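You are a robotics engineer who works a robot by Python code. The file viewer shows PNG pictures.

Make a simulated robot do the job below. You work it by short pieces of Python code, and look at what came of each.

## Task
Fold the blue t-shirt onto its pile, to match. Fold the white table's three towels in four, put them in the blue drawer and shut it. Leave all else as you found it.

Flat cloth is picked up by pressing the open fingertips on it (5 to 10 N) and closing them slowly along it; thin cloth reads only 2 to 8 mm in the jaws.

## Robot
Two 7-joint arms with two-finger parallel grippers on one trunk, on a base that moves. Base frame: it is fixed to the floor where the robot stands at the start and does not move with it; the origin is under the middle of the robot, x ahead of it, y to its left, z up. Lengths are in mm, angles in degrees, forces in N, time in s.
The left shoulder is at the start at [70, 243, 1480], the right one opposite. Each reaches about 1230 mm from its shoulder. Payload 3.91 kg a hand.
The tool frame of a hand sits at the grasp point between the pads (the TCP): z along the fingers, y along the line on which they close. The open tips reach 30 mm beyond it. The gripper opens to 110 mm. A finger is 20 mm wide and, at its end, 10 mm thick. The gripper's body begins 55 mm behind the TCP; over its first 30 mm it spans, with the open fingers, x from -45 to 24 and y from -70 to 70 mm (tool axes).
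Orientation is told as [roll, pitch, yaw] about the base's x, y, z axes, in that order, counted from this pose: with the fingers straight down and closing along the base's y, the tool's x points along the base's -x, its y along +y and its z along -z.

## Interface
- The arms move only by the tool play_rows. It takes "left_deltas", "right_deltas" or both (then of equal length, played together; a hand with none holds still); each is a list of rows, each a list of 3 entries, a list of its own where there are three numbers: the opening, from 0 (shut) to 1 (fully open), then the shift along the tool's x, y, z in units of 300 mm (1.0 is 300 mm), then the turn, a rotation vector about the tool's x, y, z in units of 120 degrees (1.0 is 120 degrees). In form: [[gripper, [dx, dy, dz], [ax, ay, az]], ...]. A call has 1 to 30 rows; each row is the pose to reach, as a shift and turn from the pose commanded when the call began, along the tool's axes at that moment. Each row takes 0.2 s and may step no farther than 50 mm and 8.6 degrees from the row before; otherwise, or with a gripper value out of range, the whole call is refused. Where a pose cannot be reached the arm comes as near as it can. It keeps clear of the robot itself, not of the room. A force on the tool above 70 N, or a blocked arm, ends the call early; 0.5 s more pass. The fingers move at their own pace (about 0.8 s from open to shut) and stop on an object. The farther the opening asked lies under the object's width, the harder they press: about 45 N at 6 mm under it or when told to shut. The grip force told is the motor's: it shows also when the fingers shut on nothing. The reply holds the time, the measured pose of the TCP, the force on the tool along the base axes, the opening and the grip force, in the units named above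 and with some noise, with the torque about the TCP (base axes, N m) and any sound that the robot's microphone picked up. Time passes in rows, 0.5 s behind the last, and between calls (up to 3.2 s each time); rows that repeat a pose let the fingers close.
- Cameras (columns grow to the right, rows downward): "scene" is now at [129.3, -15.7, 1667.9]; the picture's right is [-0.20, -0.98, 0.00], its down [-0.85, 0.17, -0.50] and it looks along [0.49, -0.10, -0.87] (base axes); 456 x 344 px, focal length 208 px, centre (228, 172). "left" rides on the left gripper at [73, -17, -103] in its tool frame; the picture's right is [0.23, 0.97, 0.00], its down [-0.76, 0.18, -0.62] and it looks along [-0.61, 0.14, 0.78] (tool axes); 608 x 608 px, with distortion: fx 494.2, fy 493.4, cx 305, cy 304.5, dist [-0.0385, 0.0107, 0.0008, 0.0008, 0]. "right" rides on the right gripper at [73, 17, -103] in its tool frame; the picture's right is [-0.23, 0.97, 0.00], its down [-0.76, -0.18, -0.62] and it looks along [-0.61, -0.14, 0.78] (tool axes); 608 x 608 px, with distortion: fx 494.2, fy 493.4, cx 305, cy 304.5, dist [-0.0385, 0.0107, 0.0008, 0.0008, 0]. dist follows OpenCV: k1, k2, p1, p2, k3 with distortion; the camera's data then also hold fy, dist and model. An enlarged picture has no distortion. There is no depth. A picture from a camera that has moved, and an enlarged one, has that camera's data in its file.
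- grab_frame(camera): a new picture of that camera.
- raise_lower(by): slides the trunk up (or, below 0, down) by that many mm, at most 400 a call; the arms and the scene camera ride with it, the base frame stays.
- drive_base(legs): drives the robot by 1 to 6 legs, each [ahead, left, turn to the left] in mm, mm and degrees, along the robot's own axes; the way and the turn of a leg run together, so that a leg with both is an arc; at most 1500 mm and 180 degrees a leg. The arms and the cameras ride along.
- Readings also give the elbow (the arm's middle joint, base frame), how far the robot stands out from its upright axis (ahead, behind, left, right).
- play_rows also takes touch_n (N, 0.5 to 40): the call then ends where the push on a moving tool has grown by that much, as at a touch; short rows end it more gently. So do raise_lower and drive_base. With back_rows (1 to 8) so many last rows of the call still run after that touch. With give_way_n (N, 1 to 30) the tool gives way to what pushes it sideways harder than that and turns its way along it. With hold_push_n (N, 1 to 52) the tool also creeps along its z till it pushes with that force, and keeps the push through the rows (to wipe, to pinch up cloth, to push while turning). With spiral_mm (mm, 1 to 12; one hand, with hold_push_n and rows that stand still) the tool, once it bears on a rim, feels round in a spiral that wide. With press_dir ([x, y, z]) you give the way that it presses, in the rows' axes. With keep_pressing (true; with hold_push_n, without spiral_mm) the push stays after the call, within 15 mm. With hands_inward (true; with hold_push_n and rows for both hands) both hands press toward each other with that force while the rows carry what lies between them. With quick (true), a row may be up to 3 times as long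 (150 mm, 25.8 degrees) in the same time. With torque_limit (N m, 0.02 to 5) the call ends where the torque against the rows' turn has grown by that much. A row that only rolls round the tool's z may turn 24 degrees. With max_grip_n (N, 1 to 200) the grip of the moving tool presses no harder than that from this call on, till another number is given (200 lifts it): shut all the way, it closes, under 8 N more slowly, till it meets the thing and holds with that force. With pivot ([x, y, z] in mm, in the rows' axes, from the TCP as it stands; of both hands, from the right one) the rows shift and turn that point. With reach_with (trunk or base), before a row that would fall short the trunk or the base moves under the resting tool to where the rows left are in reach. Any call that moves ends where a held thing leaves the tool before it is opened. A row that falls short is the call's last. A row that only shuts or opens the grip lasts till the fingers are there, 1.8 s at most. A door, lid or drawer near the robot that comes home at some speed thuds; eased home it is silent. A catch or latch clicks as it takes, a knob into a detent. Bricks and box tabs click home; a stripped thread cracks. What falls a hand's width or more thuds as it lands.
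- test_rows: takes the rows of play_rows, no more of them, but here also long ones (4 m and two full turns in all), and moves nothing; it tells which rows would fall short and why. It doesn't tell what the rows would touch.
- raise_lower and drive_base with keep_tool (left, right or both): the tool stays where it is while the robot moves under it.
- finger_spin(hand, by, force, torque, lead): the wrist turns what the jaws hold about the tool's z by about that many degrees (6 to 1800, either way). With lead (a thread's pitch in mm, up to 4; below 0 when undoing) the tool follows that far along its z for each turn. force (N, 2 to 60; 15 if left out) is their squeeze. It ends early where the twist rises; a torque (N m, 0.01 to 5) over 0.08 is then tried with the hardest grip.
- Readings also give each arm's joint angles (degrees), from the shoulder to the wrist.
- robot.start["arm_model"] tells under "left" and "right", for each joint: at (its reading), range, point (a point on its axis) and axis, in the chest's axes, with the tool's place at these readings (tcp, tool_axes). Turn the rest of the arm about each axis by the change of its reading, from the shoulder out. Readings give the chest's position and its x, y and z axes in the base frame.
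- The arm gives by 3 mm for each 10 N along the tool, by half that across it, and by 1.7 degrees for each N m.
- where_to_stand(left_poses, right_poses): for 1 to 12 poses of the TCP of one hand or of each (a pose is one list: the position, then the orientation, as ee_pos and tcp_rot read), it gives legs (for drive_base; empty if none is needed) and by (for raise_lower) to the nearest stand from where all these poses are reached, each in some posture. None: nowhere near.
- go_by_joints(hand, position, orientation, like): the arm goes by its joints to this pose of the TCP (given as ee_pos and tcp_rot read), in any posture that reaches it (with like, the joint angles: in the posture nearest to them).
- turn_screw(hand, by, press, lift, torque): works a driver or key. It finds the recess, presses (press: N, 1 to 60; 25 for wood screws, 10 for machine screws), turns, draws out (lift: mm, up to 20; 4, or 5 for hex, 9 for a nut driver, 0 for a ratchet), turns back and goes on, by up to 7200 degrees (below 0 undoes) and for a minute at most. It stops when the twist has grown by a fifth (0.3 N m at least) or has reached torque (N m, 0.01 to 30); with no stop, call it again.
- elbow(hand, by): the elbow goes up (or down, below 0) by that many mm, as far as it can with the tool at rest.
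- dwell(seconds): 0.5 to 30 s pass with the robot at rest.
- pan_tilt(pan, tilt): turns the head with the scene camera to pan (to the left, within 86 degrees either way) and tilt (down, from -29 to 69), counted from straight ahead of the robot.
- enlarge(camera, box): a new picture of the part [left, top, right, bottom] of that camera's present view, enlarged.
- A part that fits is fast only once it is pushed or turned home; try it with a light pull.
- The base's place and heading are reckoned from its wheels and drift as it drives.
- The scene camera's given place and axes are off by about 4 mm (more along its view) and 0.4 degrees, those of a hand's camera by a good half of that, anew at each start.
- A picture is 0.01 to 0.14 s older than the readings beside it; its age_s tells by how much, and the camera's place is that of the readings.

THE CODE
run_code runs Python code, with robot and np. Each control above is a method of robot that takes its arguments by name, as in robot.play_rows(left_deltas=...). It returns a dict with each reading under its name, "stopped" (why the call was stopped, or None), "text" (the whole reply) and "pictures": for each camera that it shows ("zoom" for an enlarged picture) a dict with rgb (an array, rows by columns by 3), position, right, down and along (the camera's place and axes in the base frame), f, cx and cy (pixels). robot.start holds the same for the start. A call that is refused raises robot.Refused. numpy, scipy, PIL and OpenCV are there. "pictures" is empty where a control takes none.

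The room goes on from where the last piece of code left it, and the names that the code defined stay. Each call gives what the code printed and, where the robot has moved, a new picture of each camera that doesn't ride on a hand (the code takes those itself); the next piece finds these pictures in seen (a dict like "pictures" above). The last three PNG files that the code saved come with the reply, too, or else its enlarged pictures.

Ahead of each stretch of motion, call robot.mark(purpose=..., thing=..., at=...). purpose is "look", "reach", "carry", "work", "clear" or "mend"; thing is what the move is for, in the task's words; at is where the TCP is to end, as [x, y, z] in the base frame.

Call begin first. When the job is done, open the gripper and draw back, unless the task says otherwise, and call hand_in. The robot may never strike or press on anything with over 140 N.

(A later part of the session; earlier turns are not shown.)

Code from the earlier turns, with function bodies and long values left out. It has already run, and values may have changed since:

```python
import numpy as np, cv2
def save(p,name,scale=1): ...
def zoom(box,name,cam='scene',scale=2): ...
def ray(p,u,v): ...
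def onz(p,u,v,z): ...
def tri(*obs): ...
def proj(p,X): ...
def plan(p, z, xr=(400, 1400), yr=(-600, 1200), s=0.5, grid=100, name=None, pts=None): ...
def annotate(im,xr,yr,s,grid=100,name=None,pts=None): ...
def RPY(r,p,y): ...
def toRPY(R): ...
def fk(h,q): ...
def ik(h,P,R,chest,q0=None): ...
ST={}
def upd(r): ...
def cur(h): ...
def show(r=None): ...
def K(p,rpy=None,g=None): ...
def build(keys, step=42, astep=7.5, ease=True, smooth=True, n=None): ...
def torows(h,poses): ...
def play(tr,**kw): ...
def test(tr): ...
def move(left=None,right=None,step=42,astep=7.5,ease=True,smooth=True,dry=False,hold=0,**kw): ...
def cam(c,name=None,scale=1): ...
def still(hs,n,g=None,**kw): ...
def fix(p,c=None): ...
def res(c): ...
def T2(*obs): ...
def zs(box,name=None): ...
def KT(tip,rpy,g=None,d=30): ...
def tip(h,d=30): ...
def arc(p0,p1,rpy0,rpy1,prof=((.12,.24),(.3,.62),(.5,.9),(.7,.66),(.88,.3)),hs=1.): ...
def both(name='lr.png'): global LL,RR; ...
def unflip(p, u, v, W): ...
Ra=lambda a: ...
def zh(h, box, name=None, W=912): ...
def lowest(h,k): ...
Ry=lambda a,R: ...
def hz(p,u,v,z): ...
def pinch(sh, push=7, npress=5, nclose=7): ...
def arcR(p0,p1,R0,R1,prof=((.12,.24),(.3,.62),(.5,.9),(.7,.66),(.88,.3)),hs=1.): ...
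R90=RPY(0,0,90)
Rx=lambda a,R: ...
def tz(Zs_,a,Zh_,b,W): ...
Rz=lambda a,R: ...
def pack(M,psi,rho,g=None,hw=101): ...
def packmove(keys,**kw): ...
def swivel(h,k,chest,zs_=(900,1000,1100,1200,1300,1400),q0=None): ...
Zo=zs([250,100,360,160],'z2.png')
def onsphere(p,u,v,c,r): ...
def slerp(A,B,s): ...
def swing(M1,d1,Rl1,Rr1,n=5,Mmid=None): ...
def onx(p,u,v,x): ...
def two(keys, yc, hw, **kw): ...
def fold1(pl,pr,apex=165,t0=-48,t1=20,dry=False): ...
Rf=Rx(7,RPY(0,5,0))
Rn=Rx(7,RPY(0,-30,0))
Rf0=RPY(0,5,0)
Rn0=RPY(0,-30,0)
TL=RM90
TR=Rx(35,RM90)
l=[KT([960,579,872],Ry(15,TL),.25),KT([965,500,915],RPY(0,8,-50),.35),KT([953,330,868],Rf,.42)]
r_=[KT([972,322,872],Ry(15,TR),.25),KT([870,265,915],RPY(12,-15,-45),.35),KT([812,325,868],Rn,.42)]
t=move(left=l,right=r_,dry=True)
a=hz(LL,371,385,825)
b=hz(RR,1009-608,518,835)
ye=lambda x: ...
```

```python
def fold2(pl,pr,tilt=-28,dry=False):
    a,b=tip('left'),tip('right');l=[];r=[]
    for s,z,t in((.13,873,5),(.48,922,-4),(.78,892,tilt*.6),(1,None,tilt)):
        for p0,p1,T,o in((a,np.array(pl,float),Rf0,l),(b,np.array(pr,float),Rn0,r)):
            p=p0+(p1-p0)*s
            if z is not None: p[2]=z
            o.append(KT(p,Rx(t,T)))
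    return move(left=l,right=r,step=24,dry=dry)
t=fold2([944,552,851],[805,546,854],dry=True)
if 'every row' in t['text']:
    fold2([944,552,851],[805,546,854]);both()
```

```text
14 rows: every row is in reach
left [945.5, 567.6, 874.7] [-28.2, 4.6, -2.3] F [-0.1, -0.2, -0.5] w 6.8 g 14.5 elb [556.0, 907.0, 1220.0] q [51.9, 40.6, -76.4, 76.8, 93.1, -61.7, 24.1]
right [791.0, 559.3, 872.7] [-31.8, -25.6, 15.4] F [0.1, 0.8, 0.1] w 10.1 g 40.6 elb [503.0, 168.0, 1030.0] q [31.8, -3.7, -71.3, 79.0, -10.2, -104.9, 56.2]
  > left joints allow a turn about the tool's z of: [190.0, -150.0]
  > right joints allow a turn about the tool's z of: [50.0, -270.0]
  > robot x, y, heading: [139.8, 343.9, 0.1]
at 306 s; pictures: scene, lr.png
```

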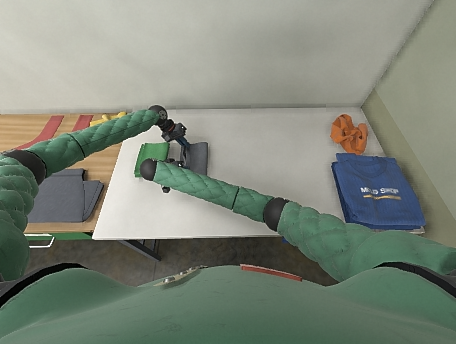

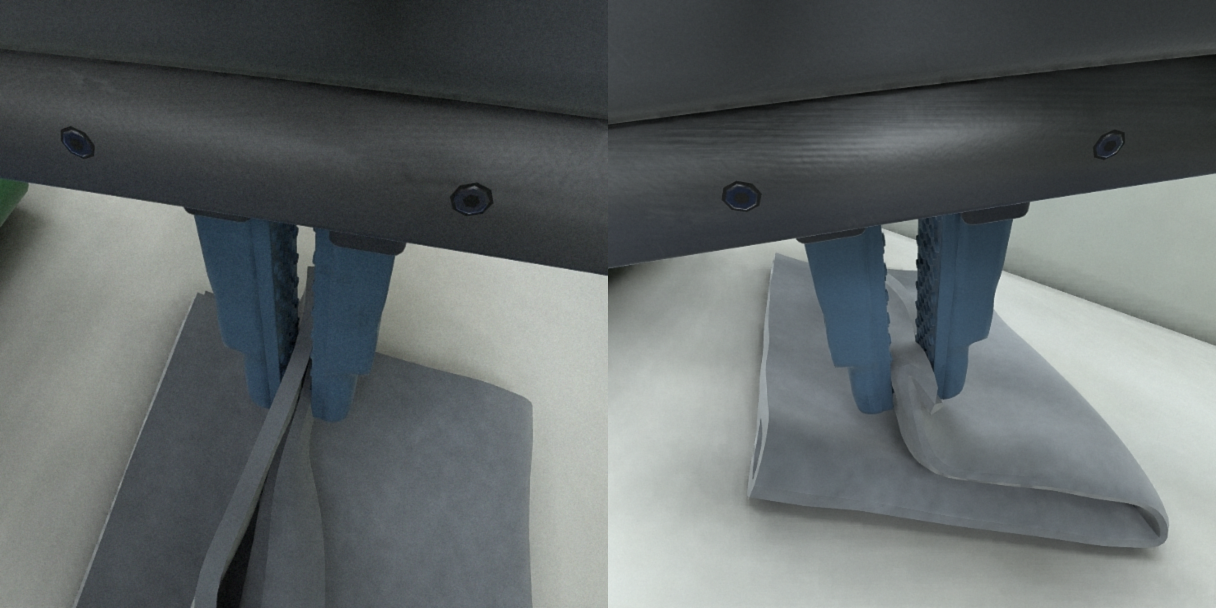

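```python
robot.mark(purpose='clear',thing='grey towel',at=[945,605,900])
still(['left','right'],0,g=[.15,.27,.27])
l=[KT([944,577,850],Rx(-15,Rf0),.27),KT([944,602,844],Rx(0,Rf0),.27),KT([944,606,880],Rx(0,Rf0),.27),KT([945,560,950],RPY(0,0,-5),.35)]
r_=[KT([803,571,852],Rx(-15,Rn0),.27),KT([802,596,847],Rx(0,Rn0),.27),KT([802,600,883],Rx(0,Rn0),.27),KT([795,520,950],Rx(0,Rn0),.35)]
t=move(left=l,right=r_,dry=True)
if 'every row' in t['text']:
    move(left=l,right=r_,step=24)
both()
```

```text
left [945.9, 567.2, 874.5] [-28.3, 4.7, -2.3] F [-0.1, 0.0, -0.7] w 29.8 g 0.1 elb [556.9, 907.0, 1219.0] q [51.9, 40.5, -76.4, 76.6, 93.3, -61.8, 23.9]
right [791.0, 558.9, 872.5] [-32.0, -25.7, 15.4] F [0.1, 0.5, 0.2] w 30.2 g 0.0 elb [502.0, 168.0, 1030.0] q [31.8, -3.8, -71.4, 78.9, -10.4, -104.9, 56.2]
  > left joints allow a turn about the tool's z of: [190.0, -150.0]
  > right joints allow a turn about the tool's z of: [50.0, -270.0]
  > robot x, y, heading: [139.8, 343.8, 0.1]
9 rows: every row is in reach
left [944.3, 559.6, 980.3] [0.1, 0.0, -4.7] F [0.0, 0.3, -0.2] w 37.8 g 0.1 elb [603.0, 911.0, 1303.0] q [65.6, 41.2, -87.3, 90.6, 70.6, -76.9, 46.6]
right [779.2, 518.7, 975.7] [0.3, -30.1, -0.1] F [0.2, 0.9, 0.1] w 38.2 g 0.0 elb [465.9, 82.0, 1003.0] q [26.4, 5.0, -59.8, 102.8, -0.9, -96.0, 60.0]
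  > left joints allow a turn about the tool's z of: [220.0, -130.0]
  > right joints allow a turn about the tool's z of: [60.0, -310.0]
  > robot x, y, heading: [139.8, 343.8, 0.1]
at 316 s; pictures: scene, lr.png
```

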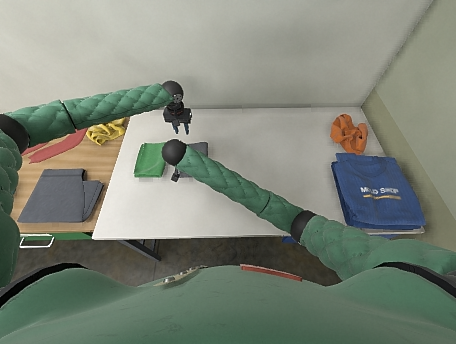

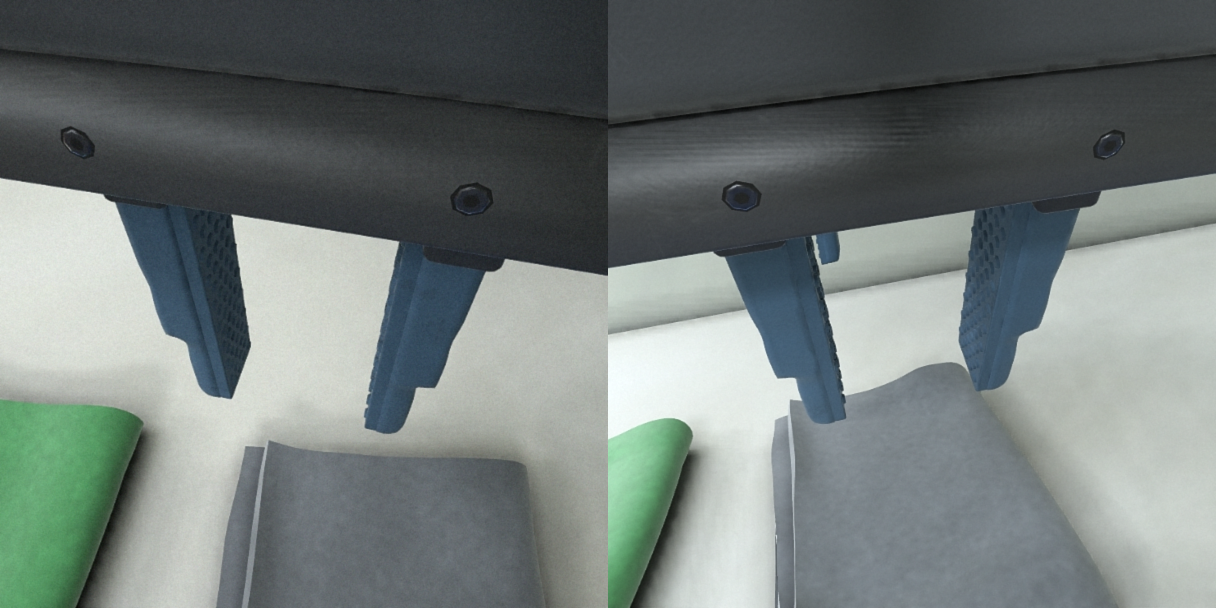

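```python
robot.mark(purpose='reach',thing='orange towel',at=[900,-130,1000])
move(left=[KT([900,330,975],RPY(0,-20,-25),.4)],right=[KT([860,30,965],RPY(0,-30,-10),.36)]);print(ST['stands out'])
if ST['right_elbow'][1]<-230 or ST['right_elbow'][2]>1100: print('elbow out')
else:
    move(right=[KT([905,-150,955],RPY(0,-30,-25),.36)]);print(ST['stands out'])
both();Zy=zs([320,105,385,165],'z2.png');Z=zs([125,130,225,190],'z1.png')
```

```text
left [889.8, 334.0, 1002.9] [-0.1, -20.0, -25.1] F [0.3, 0.0, -0.5] w 43.8 g 0.1 elb [647.0, 826.0, 1272.0] q [64.6, 30.6, -90.1, 102.1, 49.4, -68.8, 52.3]
right [843.4, 32.0, 991.5] [0.0, -30.0, -10.1] F [0.1, 0.7, -0.1] w 38.2 g 0.2 elb [355.0, -264.0, 1104.0] q [16.9, 44.1, -34.5, 115.2, 22.4, -80.8, 52.3]
  > left joints allow a turn about the tool's z of: [260.0, -170.0]
  > right joints allow a turn about the tool's z of: [170.0, -280.0]
  > robot x, y, heading: [139.8, 343.8, 0.1]
[780.0, 270.0, 560.0, 700.0]
elbow out
at 320 s; pictures: scene, lr.png, z2.png, z1.png
```

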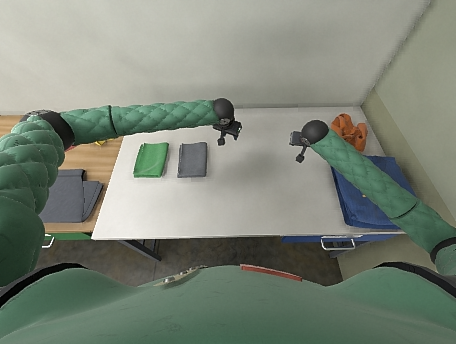

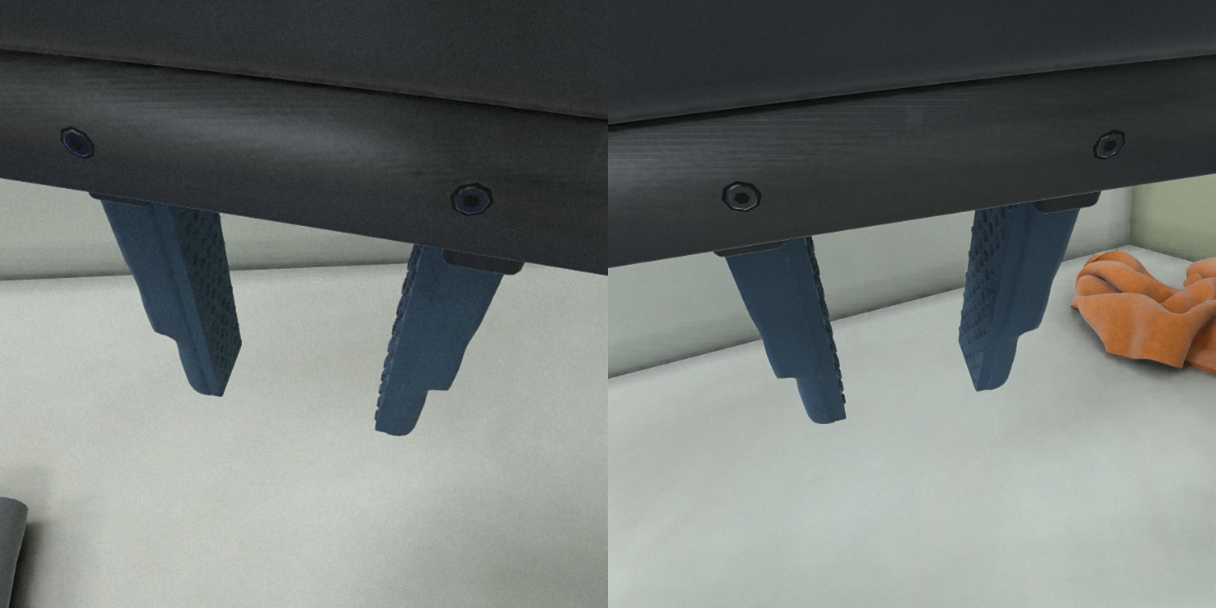

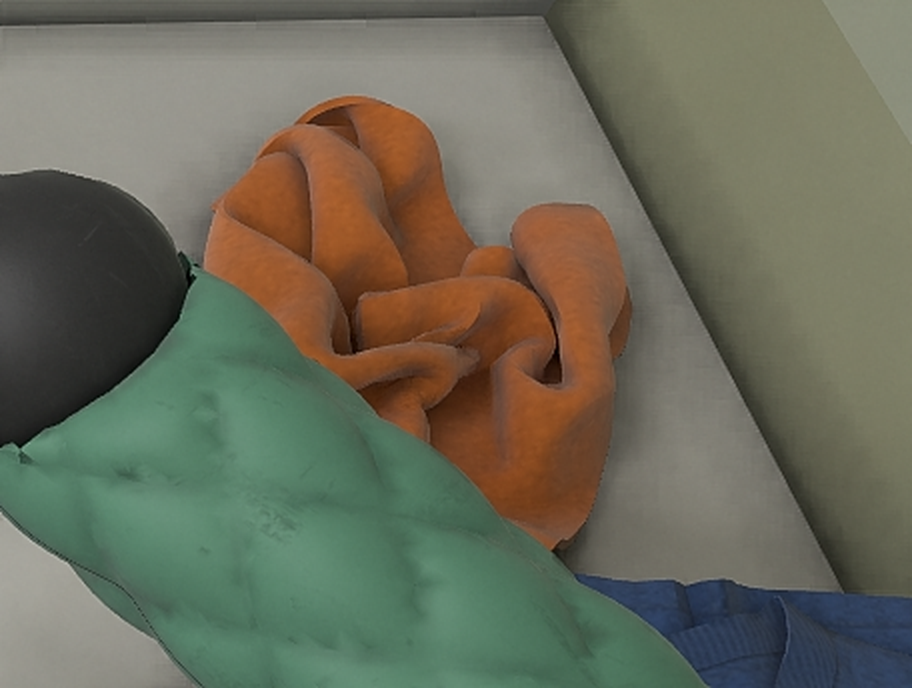

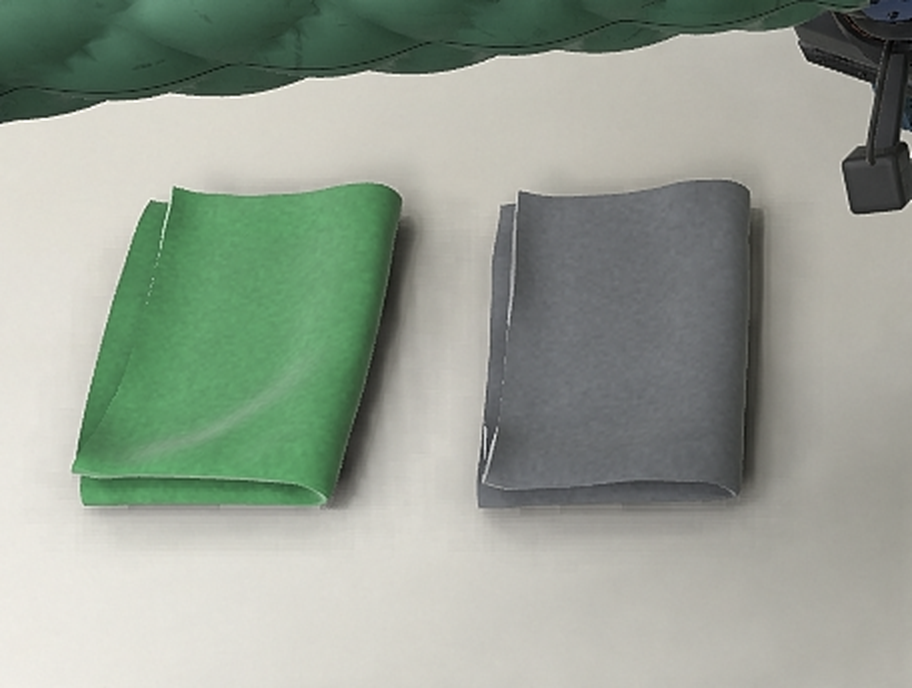

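```python
r=upd(robot.elbow(hand='right',by=-125));show(r)
move(right=[KT([915,-150,945],RPY(0,-28,-28),.36)]);print(ST['stands out'])
both();ZR=zh('right',[200,230,608,608],'z2.png');Zy=zs([320,105,385,165],'z1.png')
```

```text
left [889.9, 335.0, 1003.0] [-0.2, -20.1, -25.1] F [0.4, 0.0, -0.5] w 43.8 g 0.0 elb [647.0, 825.0, 1272.0] q [64.6, 30.5, -90.2, 102.0, 49.5, -68.8, 52.2]
right [843.5, 33.3, 992.2] [0.0, -29.9, -10.0] F [0.0, 0.6, 0.0] w 38.2 g 0.0 elb [297.0, -93.0, 981.0] q [5.8, 21.4, -10.3, 115.2, 10.0, -88.2, 26.7]
  > robot x, y, heading: [139.8, 343.8, 0.1]
left [889.6, 334.4, 1003.1] [-0.1, -20.1, -25.1] F [0.2, 0.2, -0.6] w 43.8 g 0.1 elb [647.0, 826.0, 1272.0] q [64.6, 30.6, -90.1, 102.1, 49.4, -68.9, 52.3]
right [901.6, -144.4, 972.1] [0.1, -28.1, -27.9] F [0.4, 0.8, 0.0] w 38.2 g 0.1 elb [334.0, -124.0, 1002.0] q [10.3, 24.2, 0.2, 101.3, 10.7, -86.0, 30.4]
  > right joints allow a turn about the tool's z of: [120.0, -250.0]
  > robot x, y, heading: [139.8, 343.8, 0.1]
[800.0, 270.0, 560.0, 540.0]
at 323 s; pictures: scene, lr.png, z2.png, z1.png
```

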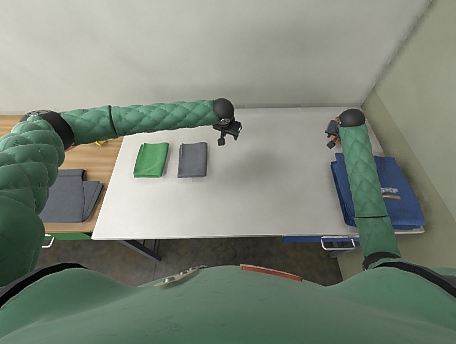

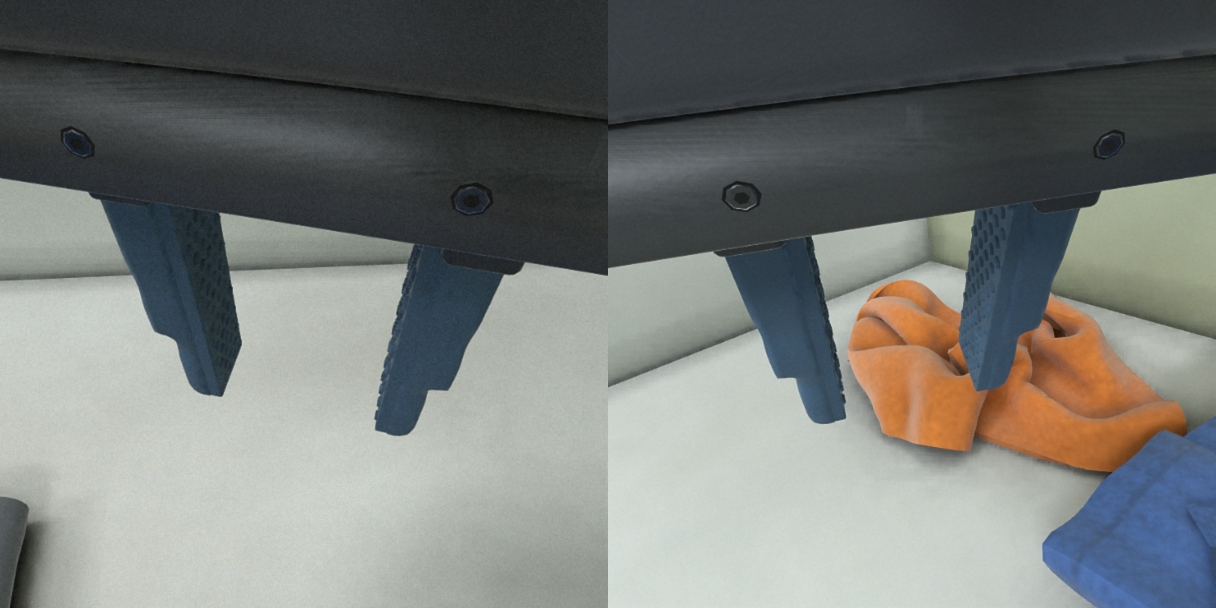

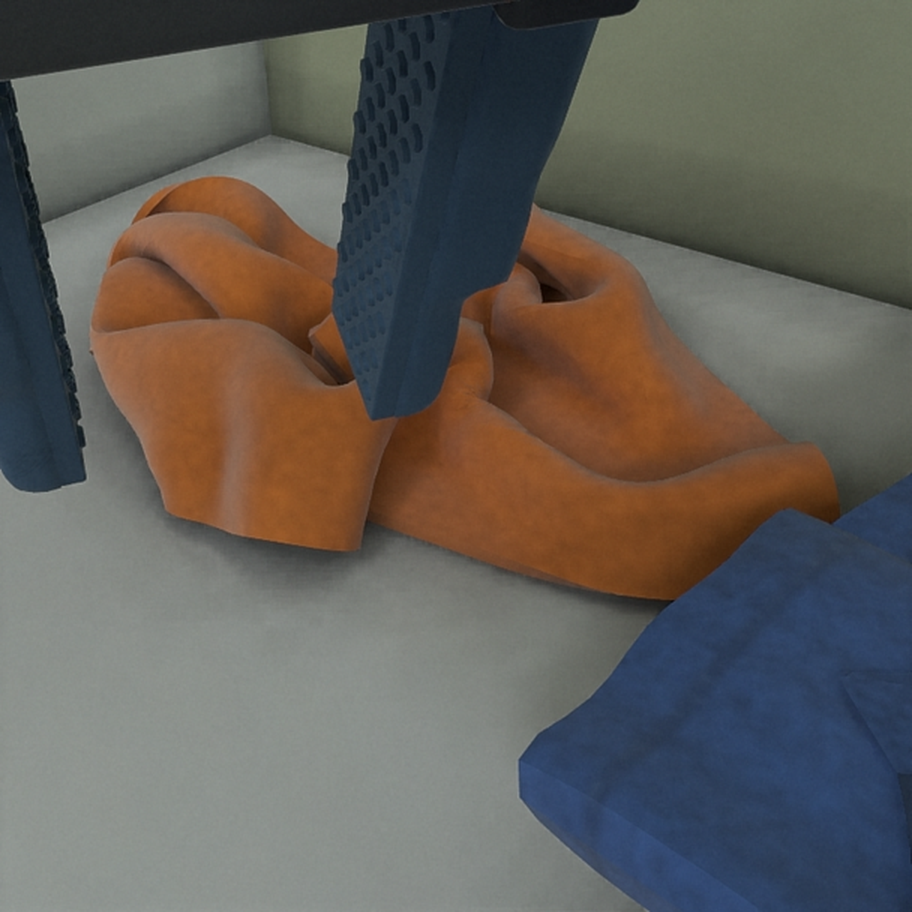

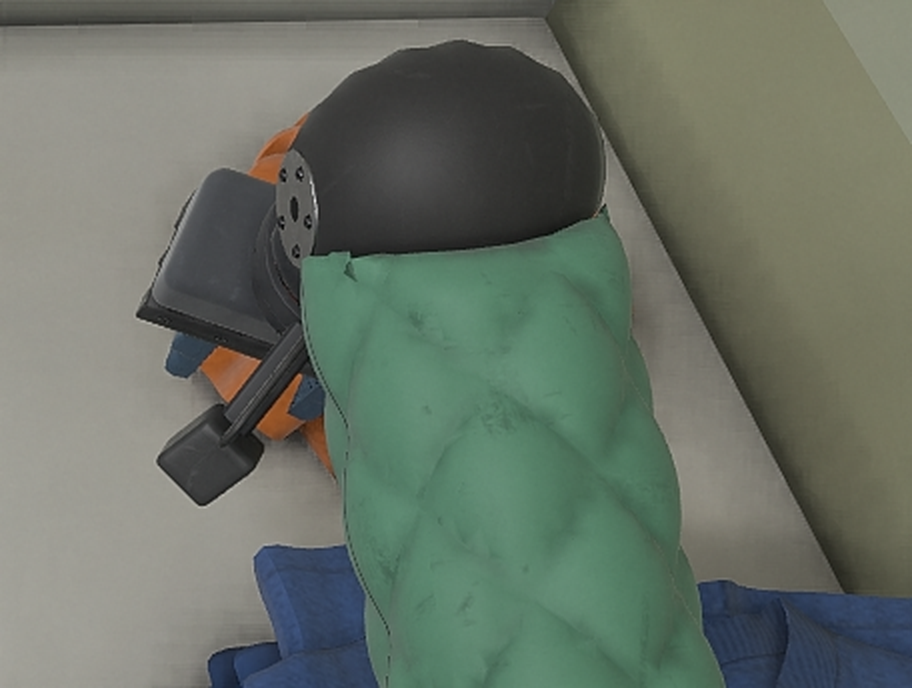

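```python
print(tz(Zo,(527,420),ZR,(360,550),912),tz(Zo,(487,389),ZR,(165,512),912),tz(Zo,(497,262),ZR,(92,330),912),tz(Zo,(570,360),ZR,(335,385),912),tz(Zo,(553,300),ZR,(245,320),912))
```

```text
(array([ 977.4, -233.1,  829.4]), [0.5, 0.5]) (array([ 961.4, -177.4,  884.3]), [9.7, 9.7]) (array([1093.9, -228.6,  855.9]), [0.7, 0.7]) (array([1007.6, -257.9,  855.2]), [1.3, 1.3]) (array([1045.3, -253.1,  866.9]), [2.0, 2.0])
at 323 s; pictures: none, as the robot has not moved
```

```python
Ro=RPY(0,-15,-48)
robot.mark(purpose='reach',thing='orange towel',at=[992,-221,858])
move(right=[KT([975,-205,900],Ro,.52),KT([996,-226,865],Ro,.52),KT([997,-227,829],Ro,.52)],step=28);print(ST['stands out'])
still(['right'],0,g=list(np.linspace(.43,0,6))+[0,0])
both()
```

```text
left [889.9, 334.1, 1002.9] [-0.1, -20.0, -25.1] F [0.6, 0.1, -0.5] w 43.8 g 0.1 elb [647.0, 826.0, 1272.0] q [64.6, 30.6, -90.2, 102.3, 49.3, -68.9, 52.4]
right [991.9, -222.3, 858.2] [-0.1, -15.1, -48.2] F [0.1, 0.5, 0.5] w 56.2 g 0.1 elb [457.0, -90.0, 1036.0] q [25.1, 20.1, 2.7, 68.8, 7.6, -83.4, 38.8]
  > right joints allow a turn about the tool's z of: [170.0, -240.0]
  > robot x, y, heading: [139.8, 343.8, 0.1]
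[900.0, 270.0, 560.0, 610.0]
left [889.9, 334.1, 1002.9] [-0.1, -20.0, -25.1] F [0.6, 0.2, -0.6] w 43.8 g 0.0 elb [647.0, 826.0, 1272.0] q [64.6, 30.6, -90.2, 102.3, 49.3, -68.9, 52.4]
right [992.4, -222.0, 858.4] [-0.1, -14.7, -48.2] F [0.3, 0.6, 0.5] w 8.7 g 10.1 elb [459.0, -90.0, 1037.0] q [25.2, 20.1, 2.7, 68.5, 7.7, -83.7, 38.6]
  > right joints allow a turn about the tool's z of: [170.0, -240.0]
  > robot x, y, heading: [139.8, 343.8, 0.1]
at 333 s; pictures: scene, lr.png
```

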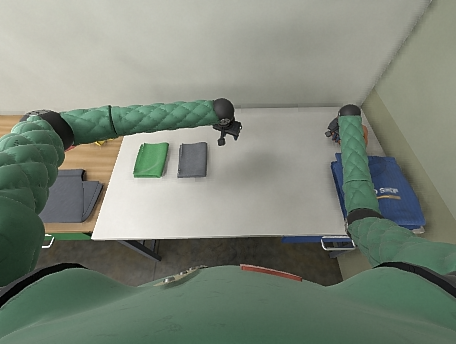

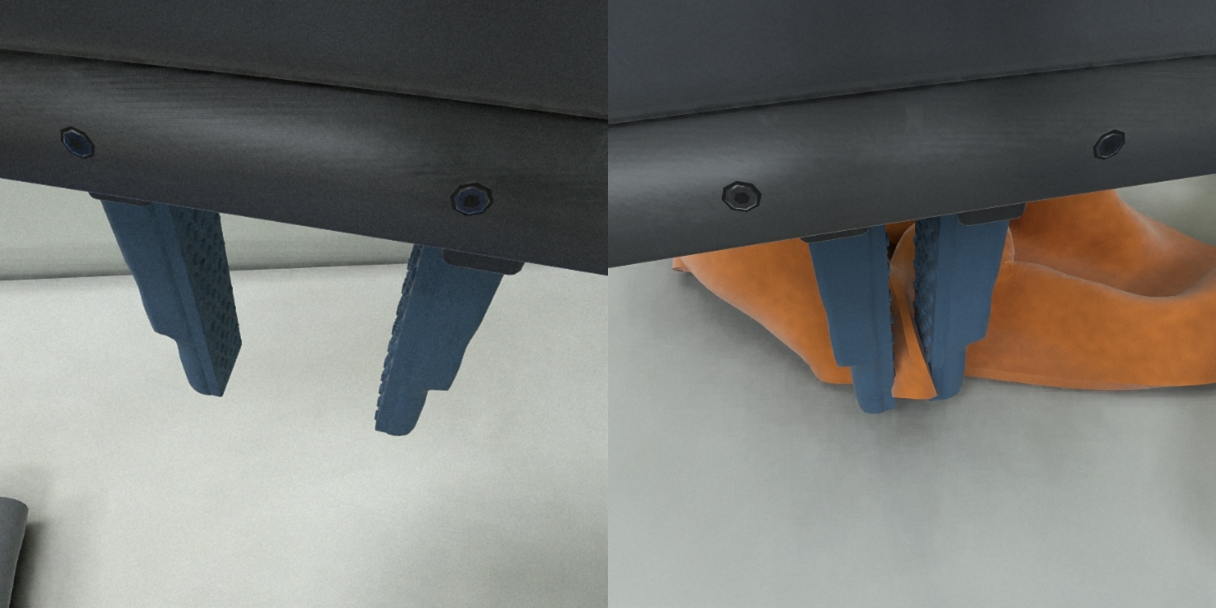

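```python
robot.mark(purpose='carry',thing='orange towel',at=[820,200,1320])
r_=[KT([1020,-170,890],Ro),KT([1010,-30,1030],RPY(0,-25,-35)),KT([850,190,1290],RPY(0,-50,0))]
l=[KT([850,335,975],RPY(0,-28,-24),.4),KT([760,330,985],RPY(0,-45,-22),.4),KT([650,290,1000],RPY(0,-66,-20),.4)]
t=move(left=l,right=r_,dry=True)
if 'every row' in t['text']:
    move(left=l,right=r_,step=32);print(ST['stands out'])
    upd(robot.dwell(seconds=1.0))
    both();Z=zs([200,50,340,215],'z1.png')
```

```text
17 rows: every row is in reach
left [624.0, 300.1, 1011.0] [0.6, -66.2, -20.6] F [0.1, -1.0, -1.3] w 43.8 g 0.1 elb [506.0, 856.0, 1118.0] q [39.9, 34.2, -98.2, 129.6, -31.0, -79.7, 84.7]
right [825.0, 192.7, 1306.4] [-0.6, -50.2, 0.2] F [0.1, 0.6, -0.7] w 8.5 g 8.5 elb [479.0, -31.0, 1028.0] q [27.0, 15.3, -22.3, 134.5, 3.9, -107.1, 27.5]
  > left joints allow a turn about the tool's z of: [310.0, -160.0]
  > right joints allow a turn about the tool's z of: [60.0, -290.0]
  > robot x, y, heading: [139.8, 343.8, 0.1]
[720.0, 270.0, 600.0, 460.0]
at 341 s; pictures: scene, lr.png, z1.png
```

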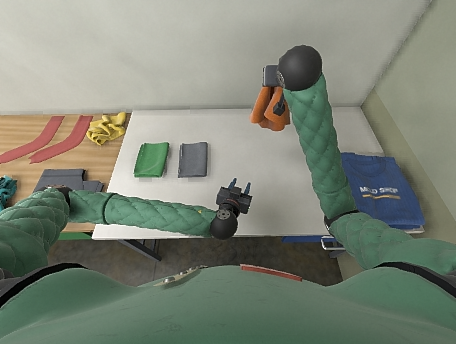

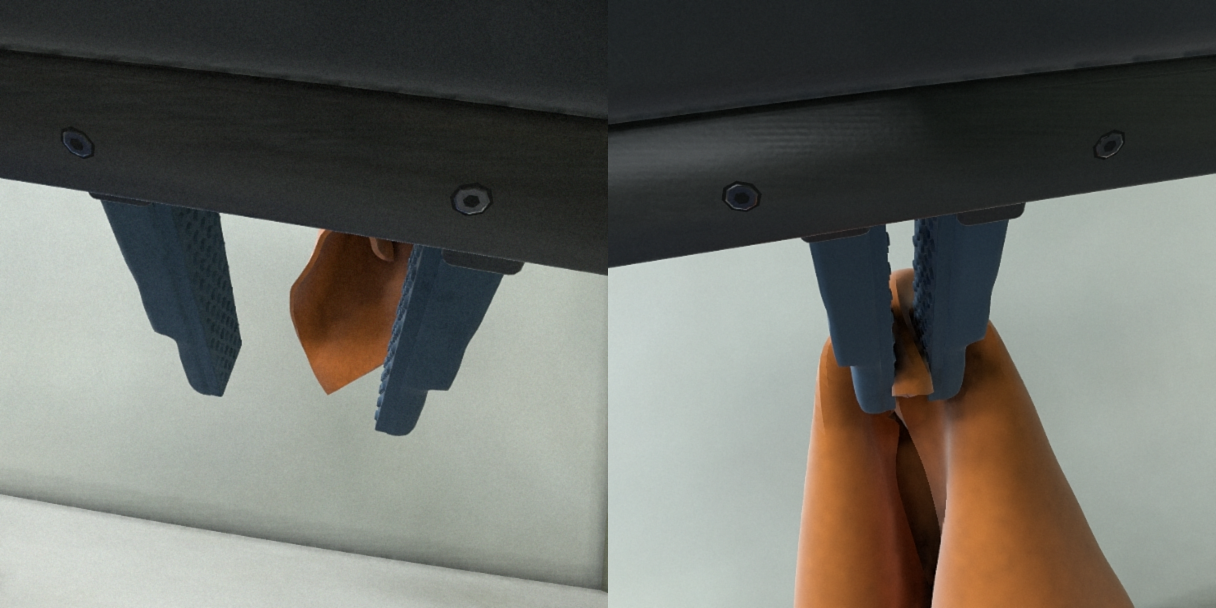

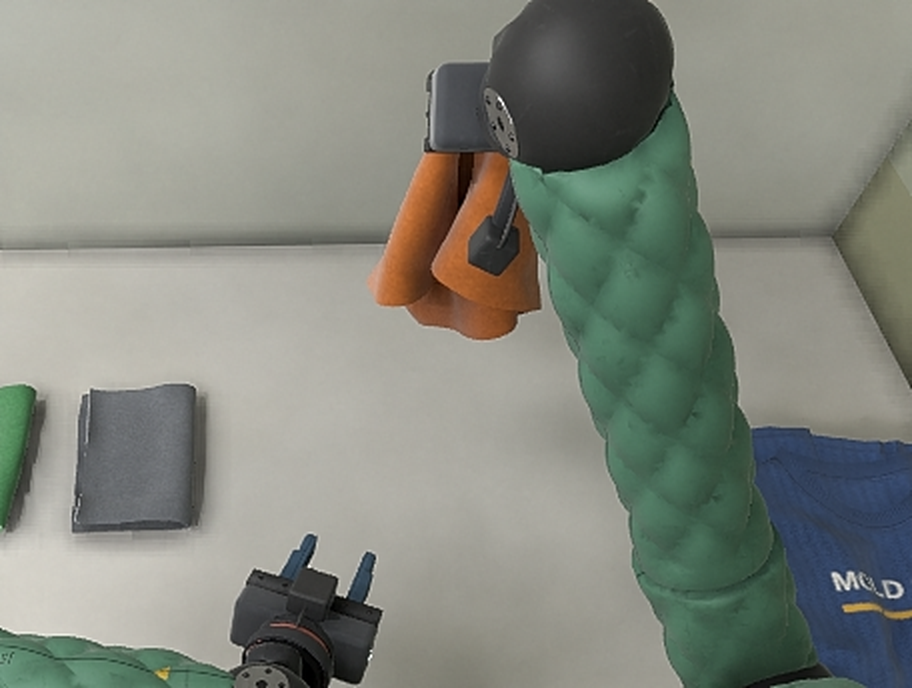

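```python
Zc=zs([245,85,305,140],'z1.png');ZL=zh('left',[250,210,470,430],'z2.png')
o,d=ray(*unflip(LL,328,394,608))
for x in (800,850,900,950):
    X=o+d*(x-o[0])/d[0];print(X.round(),(proj(Zc,X)*2).round())
```

```text
[ 800.  237. 1009.] [[196. 800.]]
[ 850.  222. 1013.] [[233. 675.]]
[ 900.  206. 1017.] [[267. 557.]]
[ 950.  191. 1021.] [[300. 444.]]
at 344 s; pictures: z1.png, z2.png
```

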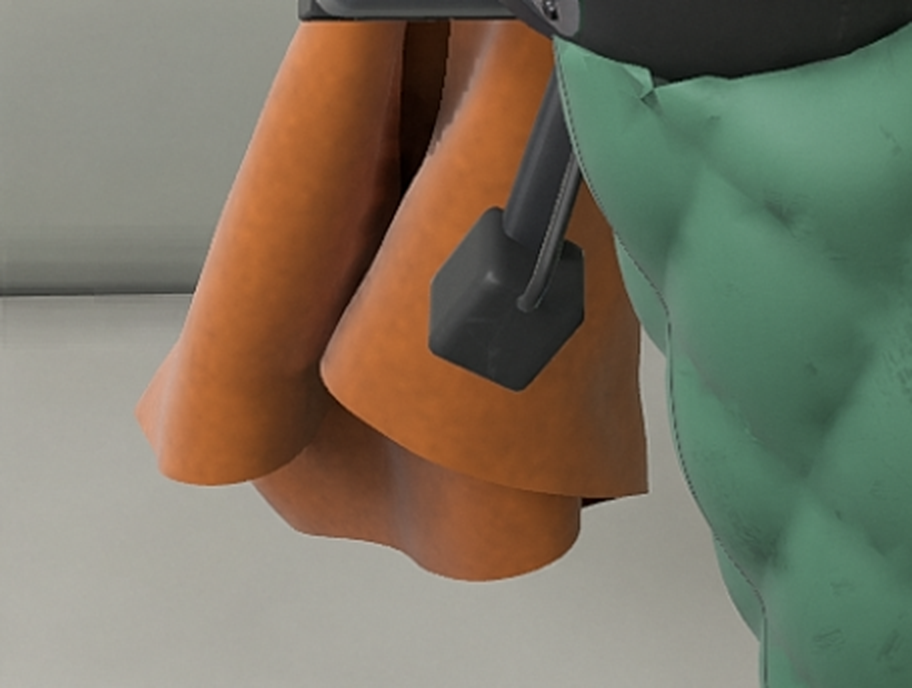

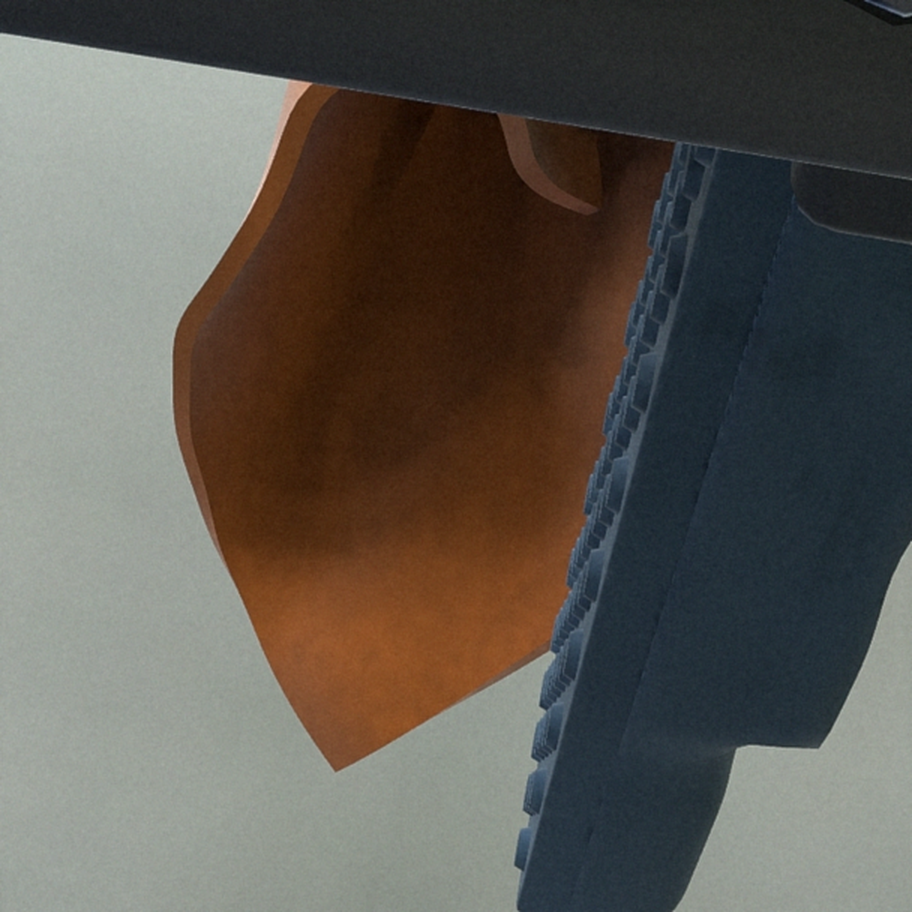

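```python
r_=[KT([900,150,1130],RPY(0,-45,0)),KT([815,140,1025],RPY(0,-45,0)),KT([715,130,930],RPY(0,-45,0)),KT([650,130,872],RPY(0,-45,0))]
l=[KT([655,380,1000],RPY(0,-66,-22),.4),KT([660,420,1000],RPY(0,-66,-25),.4),KT([660,425,1000],RPY(0,-66,-25),.4),KT([660,425,1000],RPY(0,-66,-25),.4)]
t=move(left=l,right=r_,dry=True)
if 'every row' in t['text']:
    move(left=l,right=r_,step=32);print(ST['stands out'])
    both();Z=zs([225,125,325,215],'z1.png')
```

```text
14 rows: every row is in reach
left [635.5, 437.0, 1011.4] [-0.8, -65.9, -24.1] F [-0.4, -0.9, -1.4] w 43.8 g 0.1 elb [445.0, 993.0, 1216.0] q [42.6, 53.1, -99.4, 134.0, -33.0, -62.1, 90.3]
right [629.4, 130.3, 892.2] [-0.1, -45.0, 0.3] F [0.6, 0.7, -0.2] w 8.5 g 8.2 elb [55.0, -116.0, 1007.0] q [-22.0, 24.6, -20.3, 126.8, -11.4, -58.1, 36.0]
  > left joints allow a turn about the tool's z of: [290.0, -200.0]
  > right joints allow a turn about the tool's z of: [70.0, -300.0]
  > robot x, y, heading: [139.8, 343.8, 0.1]
[540.0, 270.0, 740.0, 540.0]
at 348 s; pictures: scene, lr.png, z1.png
```

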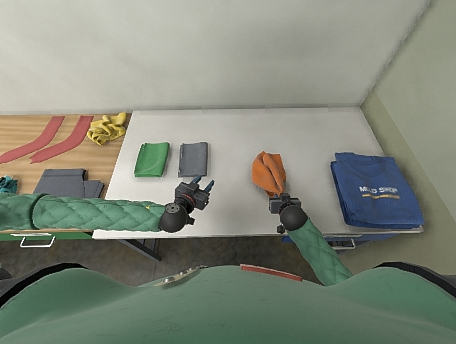

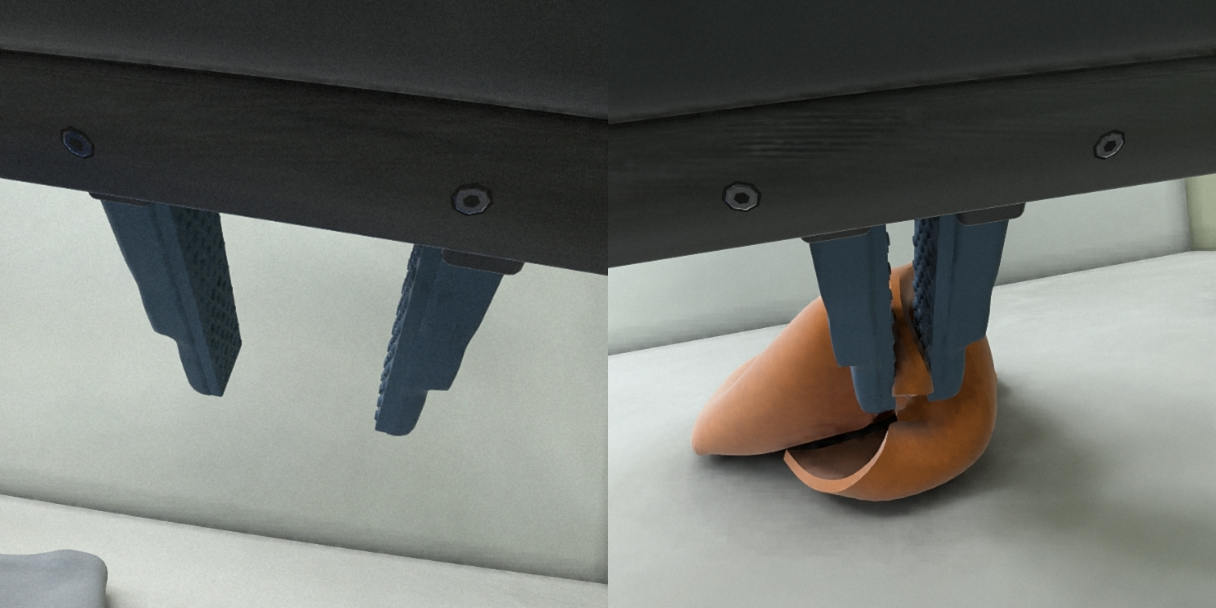

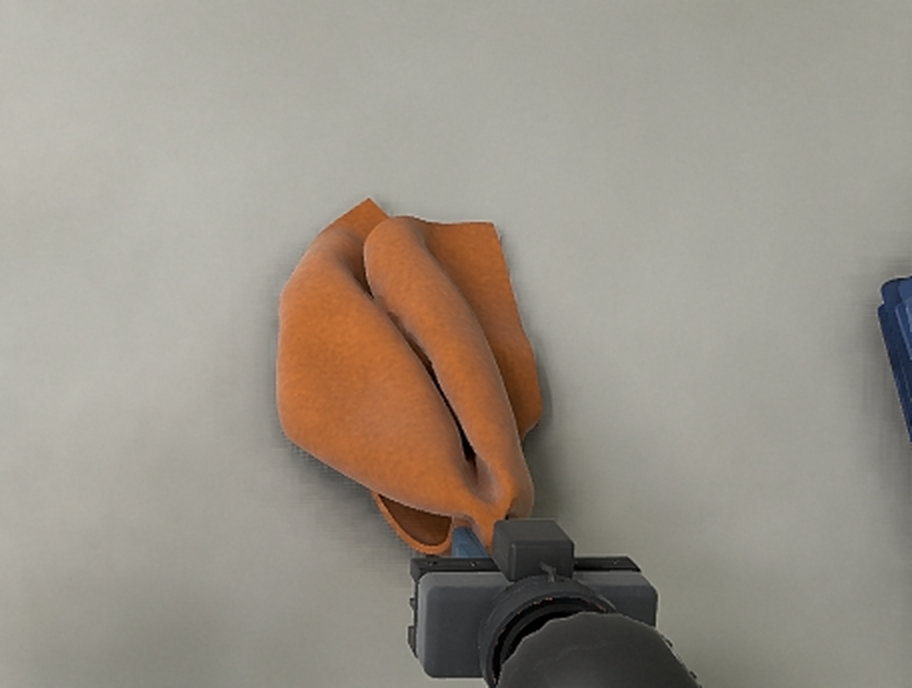

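```python
c=onz(Z,494/2,223/2,825);print(c,onz(Z,368/2,198/2,825),onz(Z,430/2,224/2,828),onz(Z,520/2,325/2,826))
b=np.array([-.74,.67,0]);Rg=Rz(48,Rx(5,RPY(0,0,0)))
robot.mark(purpose='clear',thing='orange towel',at=[640,120,950])
still(['right'],0,g=[.2,.36])
robot.mark(purpose='reach',thing='orange towel',at=(c+16*b+[0,0,70]).round().tolist())
r_=[KT([640,122,915],RPY(0,-42,3),.36),KT([780,105,945],RPY(0,-20,25),.36),KT(c+16*b+[0,0,45],Rg,.36)]
t=move(right=r_,dry=True)
if 'every row' in t['text']:
    move(right=r_);both();print(ST['stands out'])
```

```text
[911.52138683  77.86214817 825.        ] [932.92500873 160.5355091  825.        ] [908.50401126 121.70602083 828.        ] [828.69698026  72.41699768 826.        ]
left [635.0, 437.0, 1011.6] [-0.8, -65.9, -24.1] F [-0.3, -1.0, -1.4] w 43.8 g 0.1 elb [445.0, 993.0, 1216.0] q [42.6, 53.1, -99.4, 134.0, -33.1, -62.2, 90.3]
right [629.2, 131.0, 892.5] [-0.3, -44.9, 0.4] F [0.4, 0.7, -0.4] w 39.4 g 0.0 elb [55.0, -115.0, 1007.0] q [-22.0, 24.6, -20.3, 126.8, -11.4, -58.3, 35.9]
  > right joints allow a turn about the tool's z of: [70.0, -300.0]
  > robot x, y, heading: [139.8, 343.8, 0.1]
11 rows: every row is in reach
left [635.0, 436.5, 1012.2] [-0.7, -65.9, -24.2] F [-0.2, -0.9, -1.2] w 43.8 g 0.0 elb [443.0, 994.0, 1216.0] q [42.4, 53.2, -99.5, 134.5, -33.5, -62.6, 90.1]
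right [901.0, 85.3, 900.0] [5.3, -0.5, 47.9] F [0.3, 0.5, 0.8] w 39.4 g 0.0 elb [461.0, -159.0, 1075.0] q [28.3, 30.7, -36.6, 88.9, 45.3, -96.3, -17.2]
  > right joints allow a turn about the tool's z of: [230.0, -160.0]
  > robot x, y, heading: [139.8, 343.8, 0.1]
[830.0, 270.0, 740.0, 600.0]
at 356 s; pictures: scene, lr.png
```

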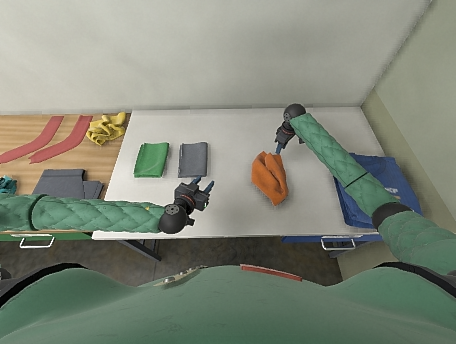

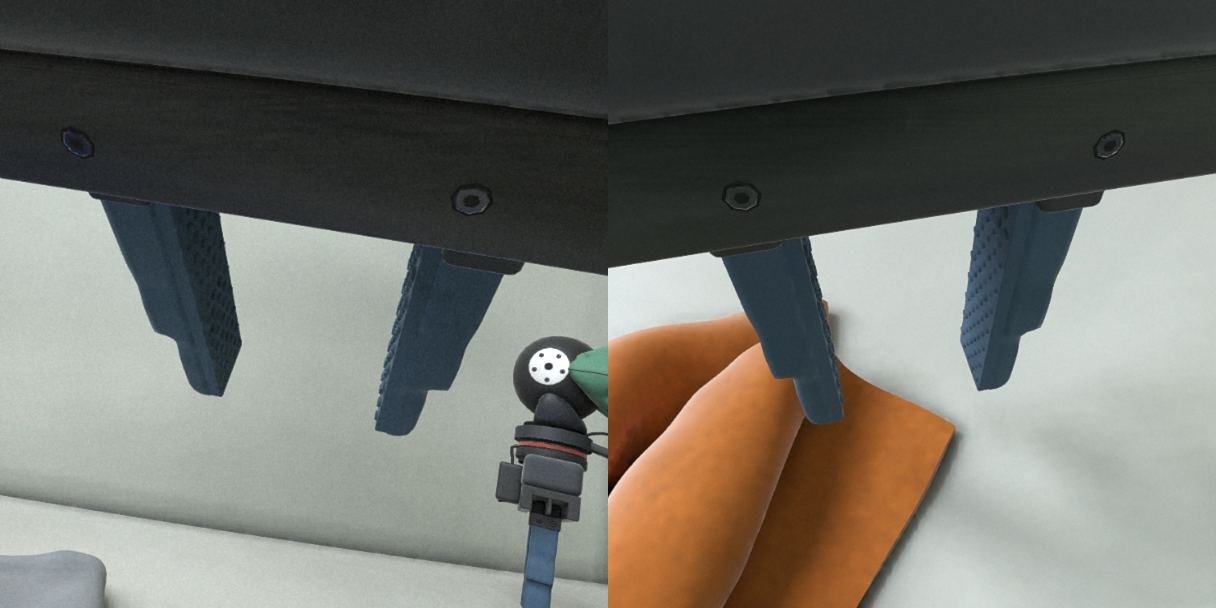

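```python
c=hz(RR,954-608,427,825);print(c)
move(right=[KT(c+16*b+[0,0,4],Rg,.36)],step=22)
robot.mark(purpose='work',thing='orange towel',at=(c+32*b+[0,0,28]).round().tolist())
pinch({'right':16*b},push=6,npress=4,nclose=7)
both()
```

```text
[909.5  79.5 825. ]
left [634.9, 436.5, 1012.2] [-0.7, -65.9, -24.2] F [-0.3, -0.9, -1.4] w 43.8 g 0.1 elb [443.0, 994.0, 1216.0] q [42.4, 53.2, -99.5, 134.4, -33.4, -62.5, 90.1]
right [900.3, 88.0, 859.1] [4.7, 0.5, 48.0] F [0.3, -0.3, 0.7] w 39.4 g 0.0 elb [459.0, -148.0, 1068.0] q [27.7, 29.5, -38.1, 85.2, 43.2, -93.4, -18.2]
  > right joints allow a turn about the tool's z of: [220.0, -160.0]
  > robot x, y, heading: [139.8, 343.8, 0.1]
left [634.9, 436.6, 1012.1] [-0.7, -65.9, -24.2] F [-0.4, -1.0, -1.4] w 43.8 g 0.0 elb [443.0, 994.0, 1216.0] q [42.5, 53.2, -99.5, 134.4, -33.4, -62.5, 90.2]
right [888.3, 99.9, 852.6] [4.7, 0.3, 47.9] F [1.2, -0.8, 6.0] w 4.5 g 11.4 elb [452.0, -146.0, 1062.0] q [26.7, 29.2, -38.5, 86.3, 42.6, -93.0, -17.0]
  > right joints allow a turn about the tool's z of: [220.0, -170.0]
  > robot x, y, heading: [139.8, 343.8, 0.1]
at 360 s; pictures: scene, lr.png
```

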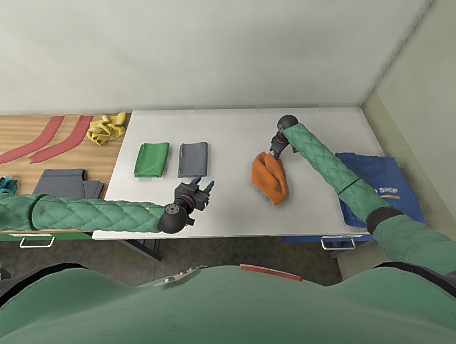

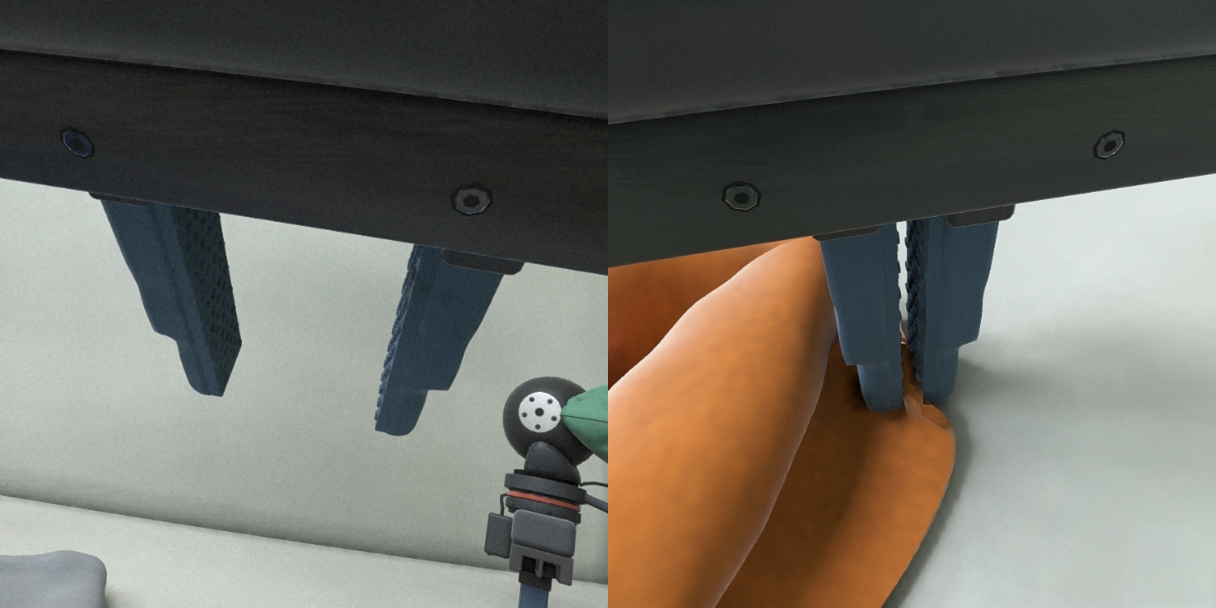

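```python
robot.mark(purpose='carry',thing='orange towel',at=[800,200,1255])
a=tip('right')
r_=[KT(a+[0,5,70],Rg),KT([860,150,1080],Ry(-25,RPY(0,0,72))),KT([820,200,1235],Ry(-45,R90))]
l=[KT([657,410,1000],RPY(0,-66,-23),.4),KT([652,340,1002],RPY(0,-67,-19),.4),KT([648,270,1005],RPY(0,-68,-15),.4)]
t=move(left=l,right=r_,dry=True)
if 'every row' in t['text']:
    move(left=l,right=r_,step=34);print(ST['stands out'])
```

```text
12 rows: every row is in reach
left [621.1, 276.4, 1015.7] [0.4, -67.9, -15.6] F [0.1, -1.1, -1.1] w 43.8 g 0.0 elb [506.0, 820.0, 1094.0] q [38.1, 29.9, -97.1, 128.1, -33.6, -86.0, 84.8]
right [798.2, 197.8, 1254.0] [-44.7, -0.3, 89.8] F [0.2, 1.0, -0.9] w 4.2 g 9.4 elb [513.0, -224.0, 1167.0] q [40.9, 39.4, -47.4, 135.4, 22.4, -100.7, -29.7]
  > left joints allow a turn about the tool's z of: [310.0, -150.0]
  > right joints allow a turn about the tool's z of: [150.0, -210.0]
  > robot x, y, heading: [139.8, 343.8, 0.1]
[690.0, 270.0, 560.0, 660.0]
at 364 s; pictures: scene
```

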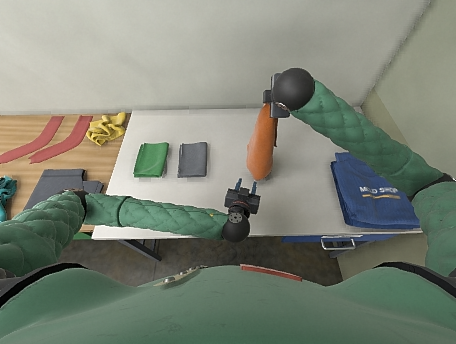

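```python
Z=zs([200,70,330,215],'z1.png');both()
```

```text
at 364 s; pictures: z1.png, lr.png
```

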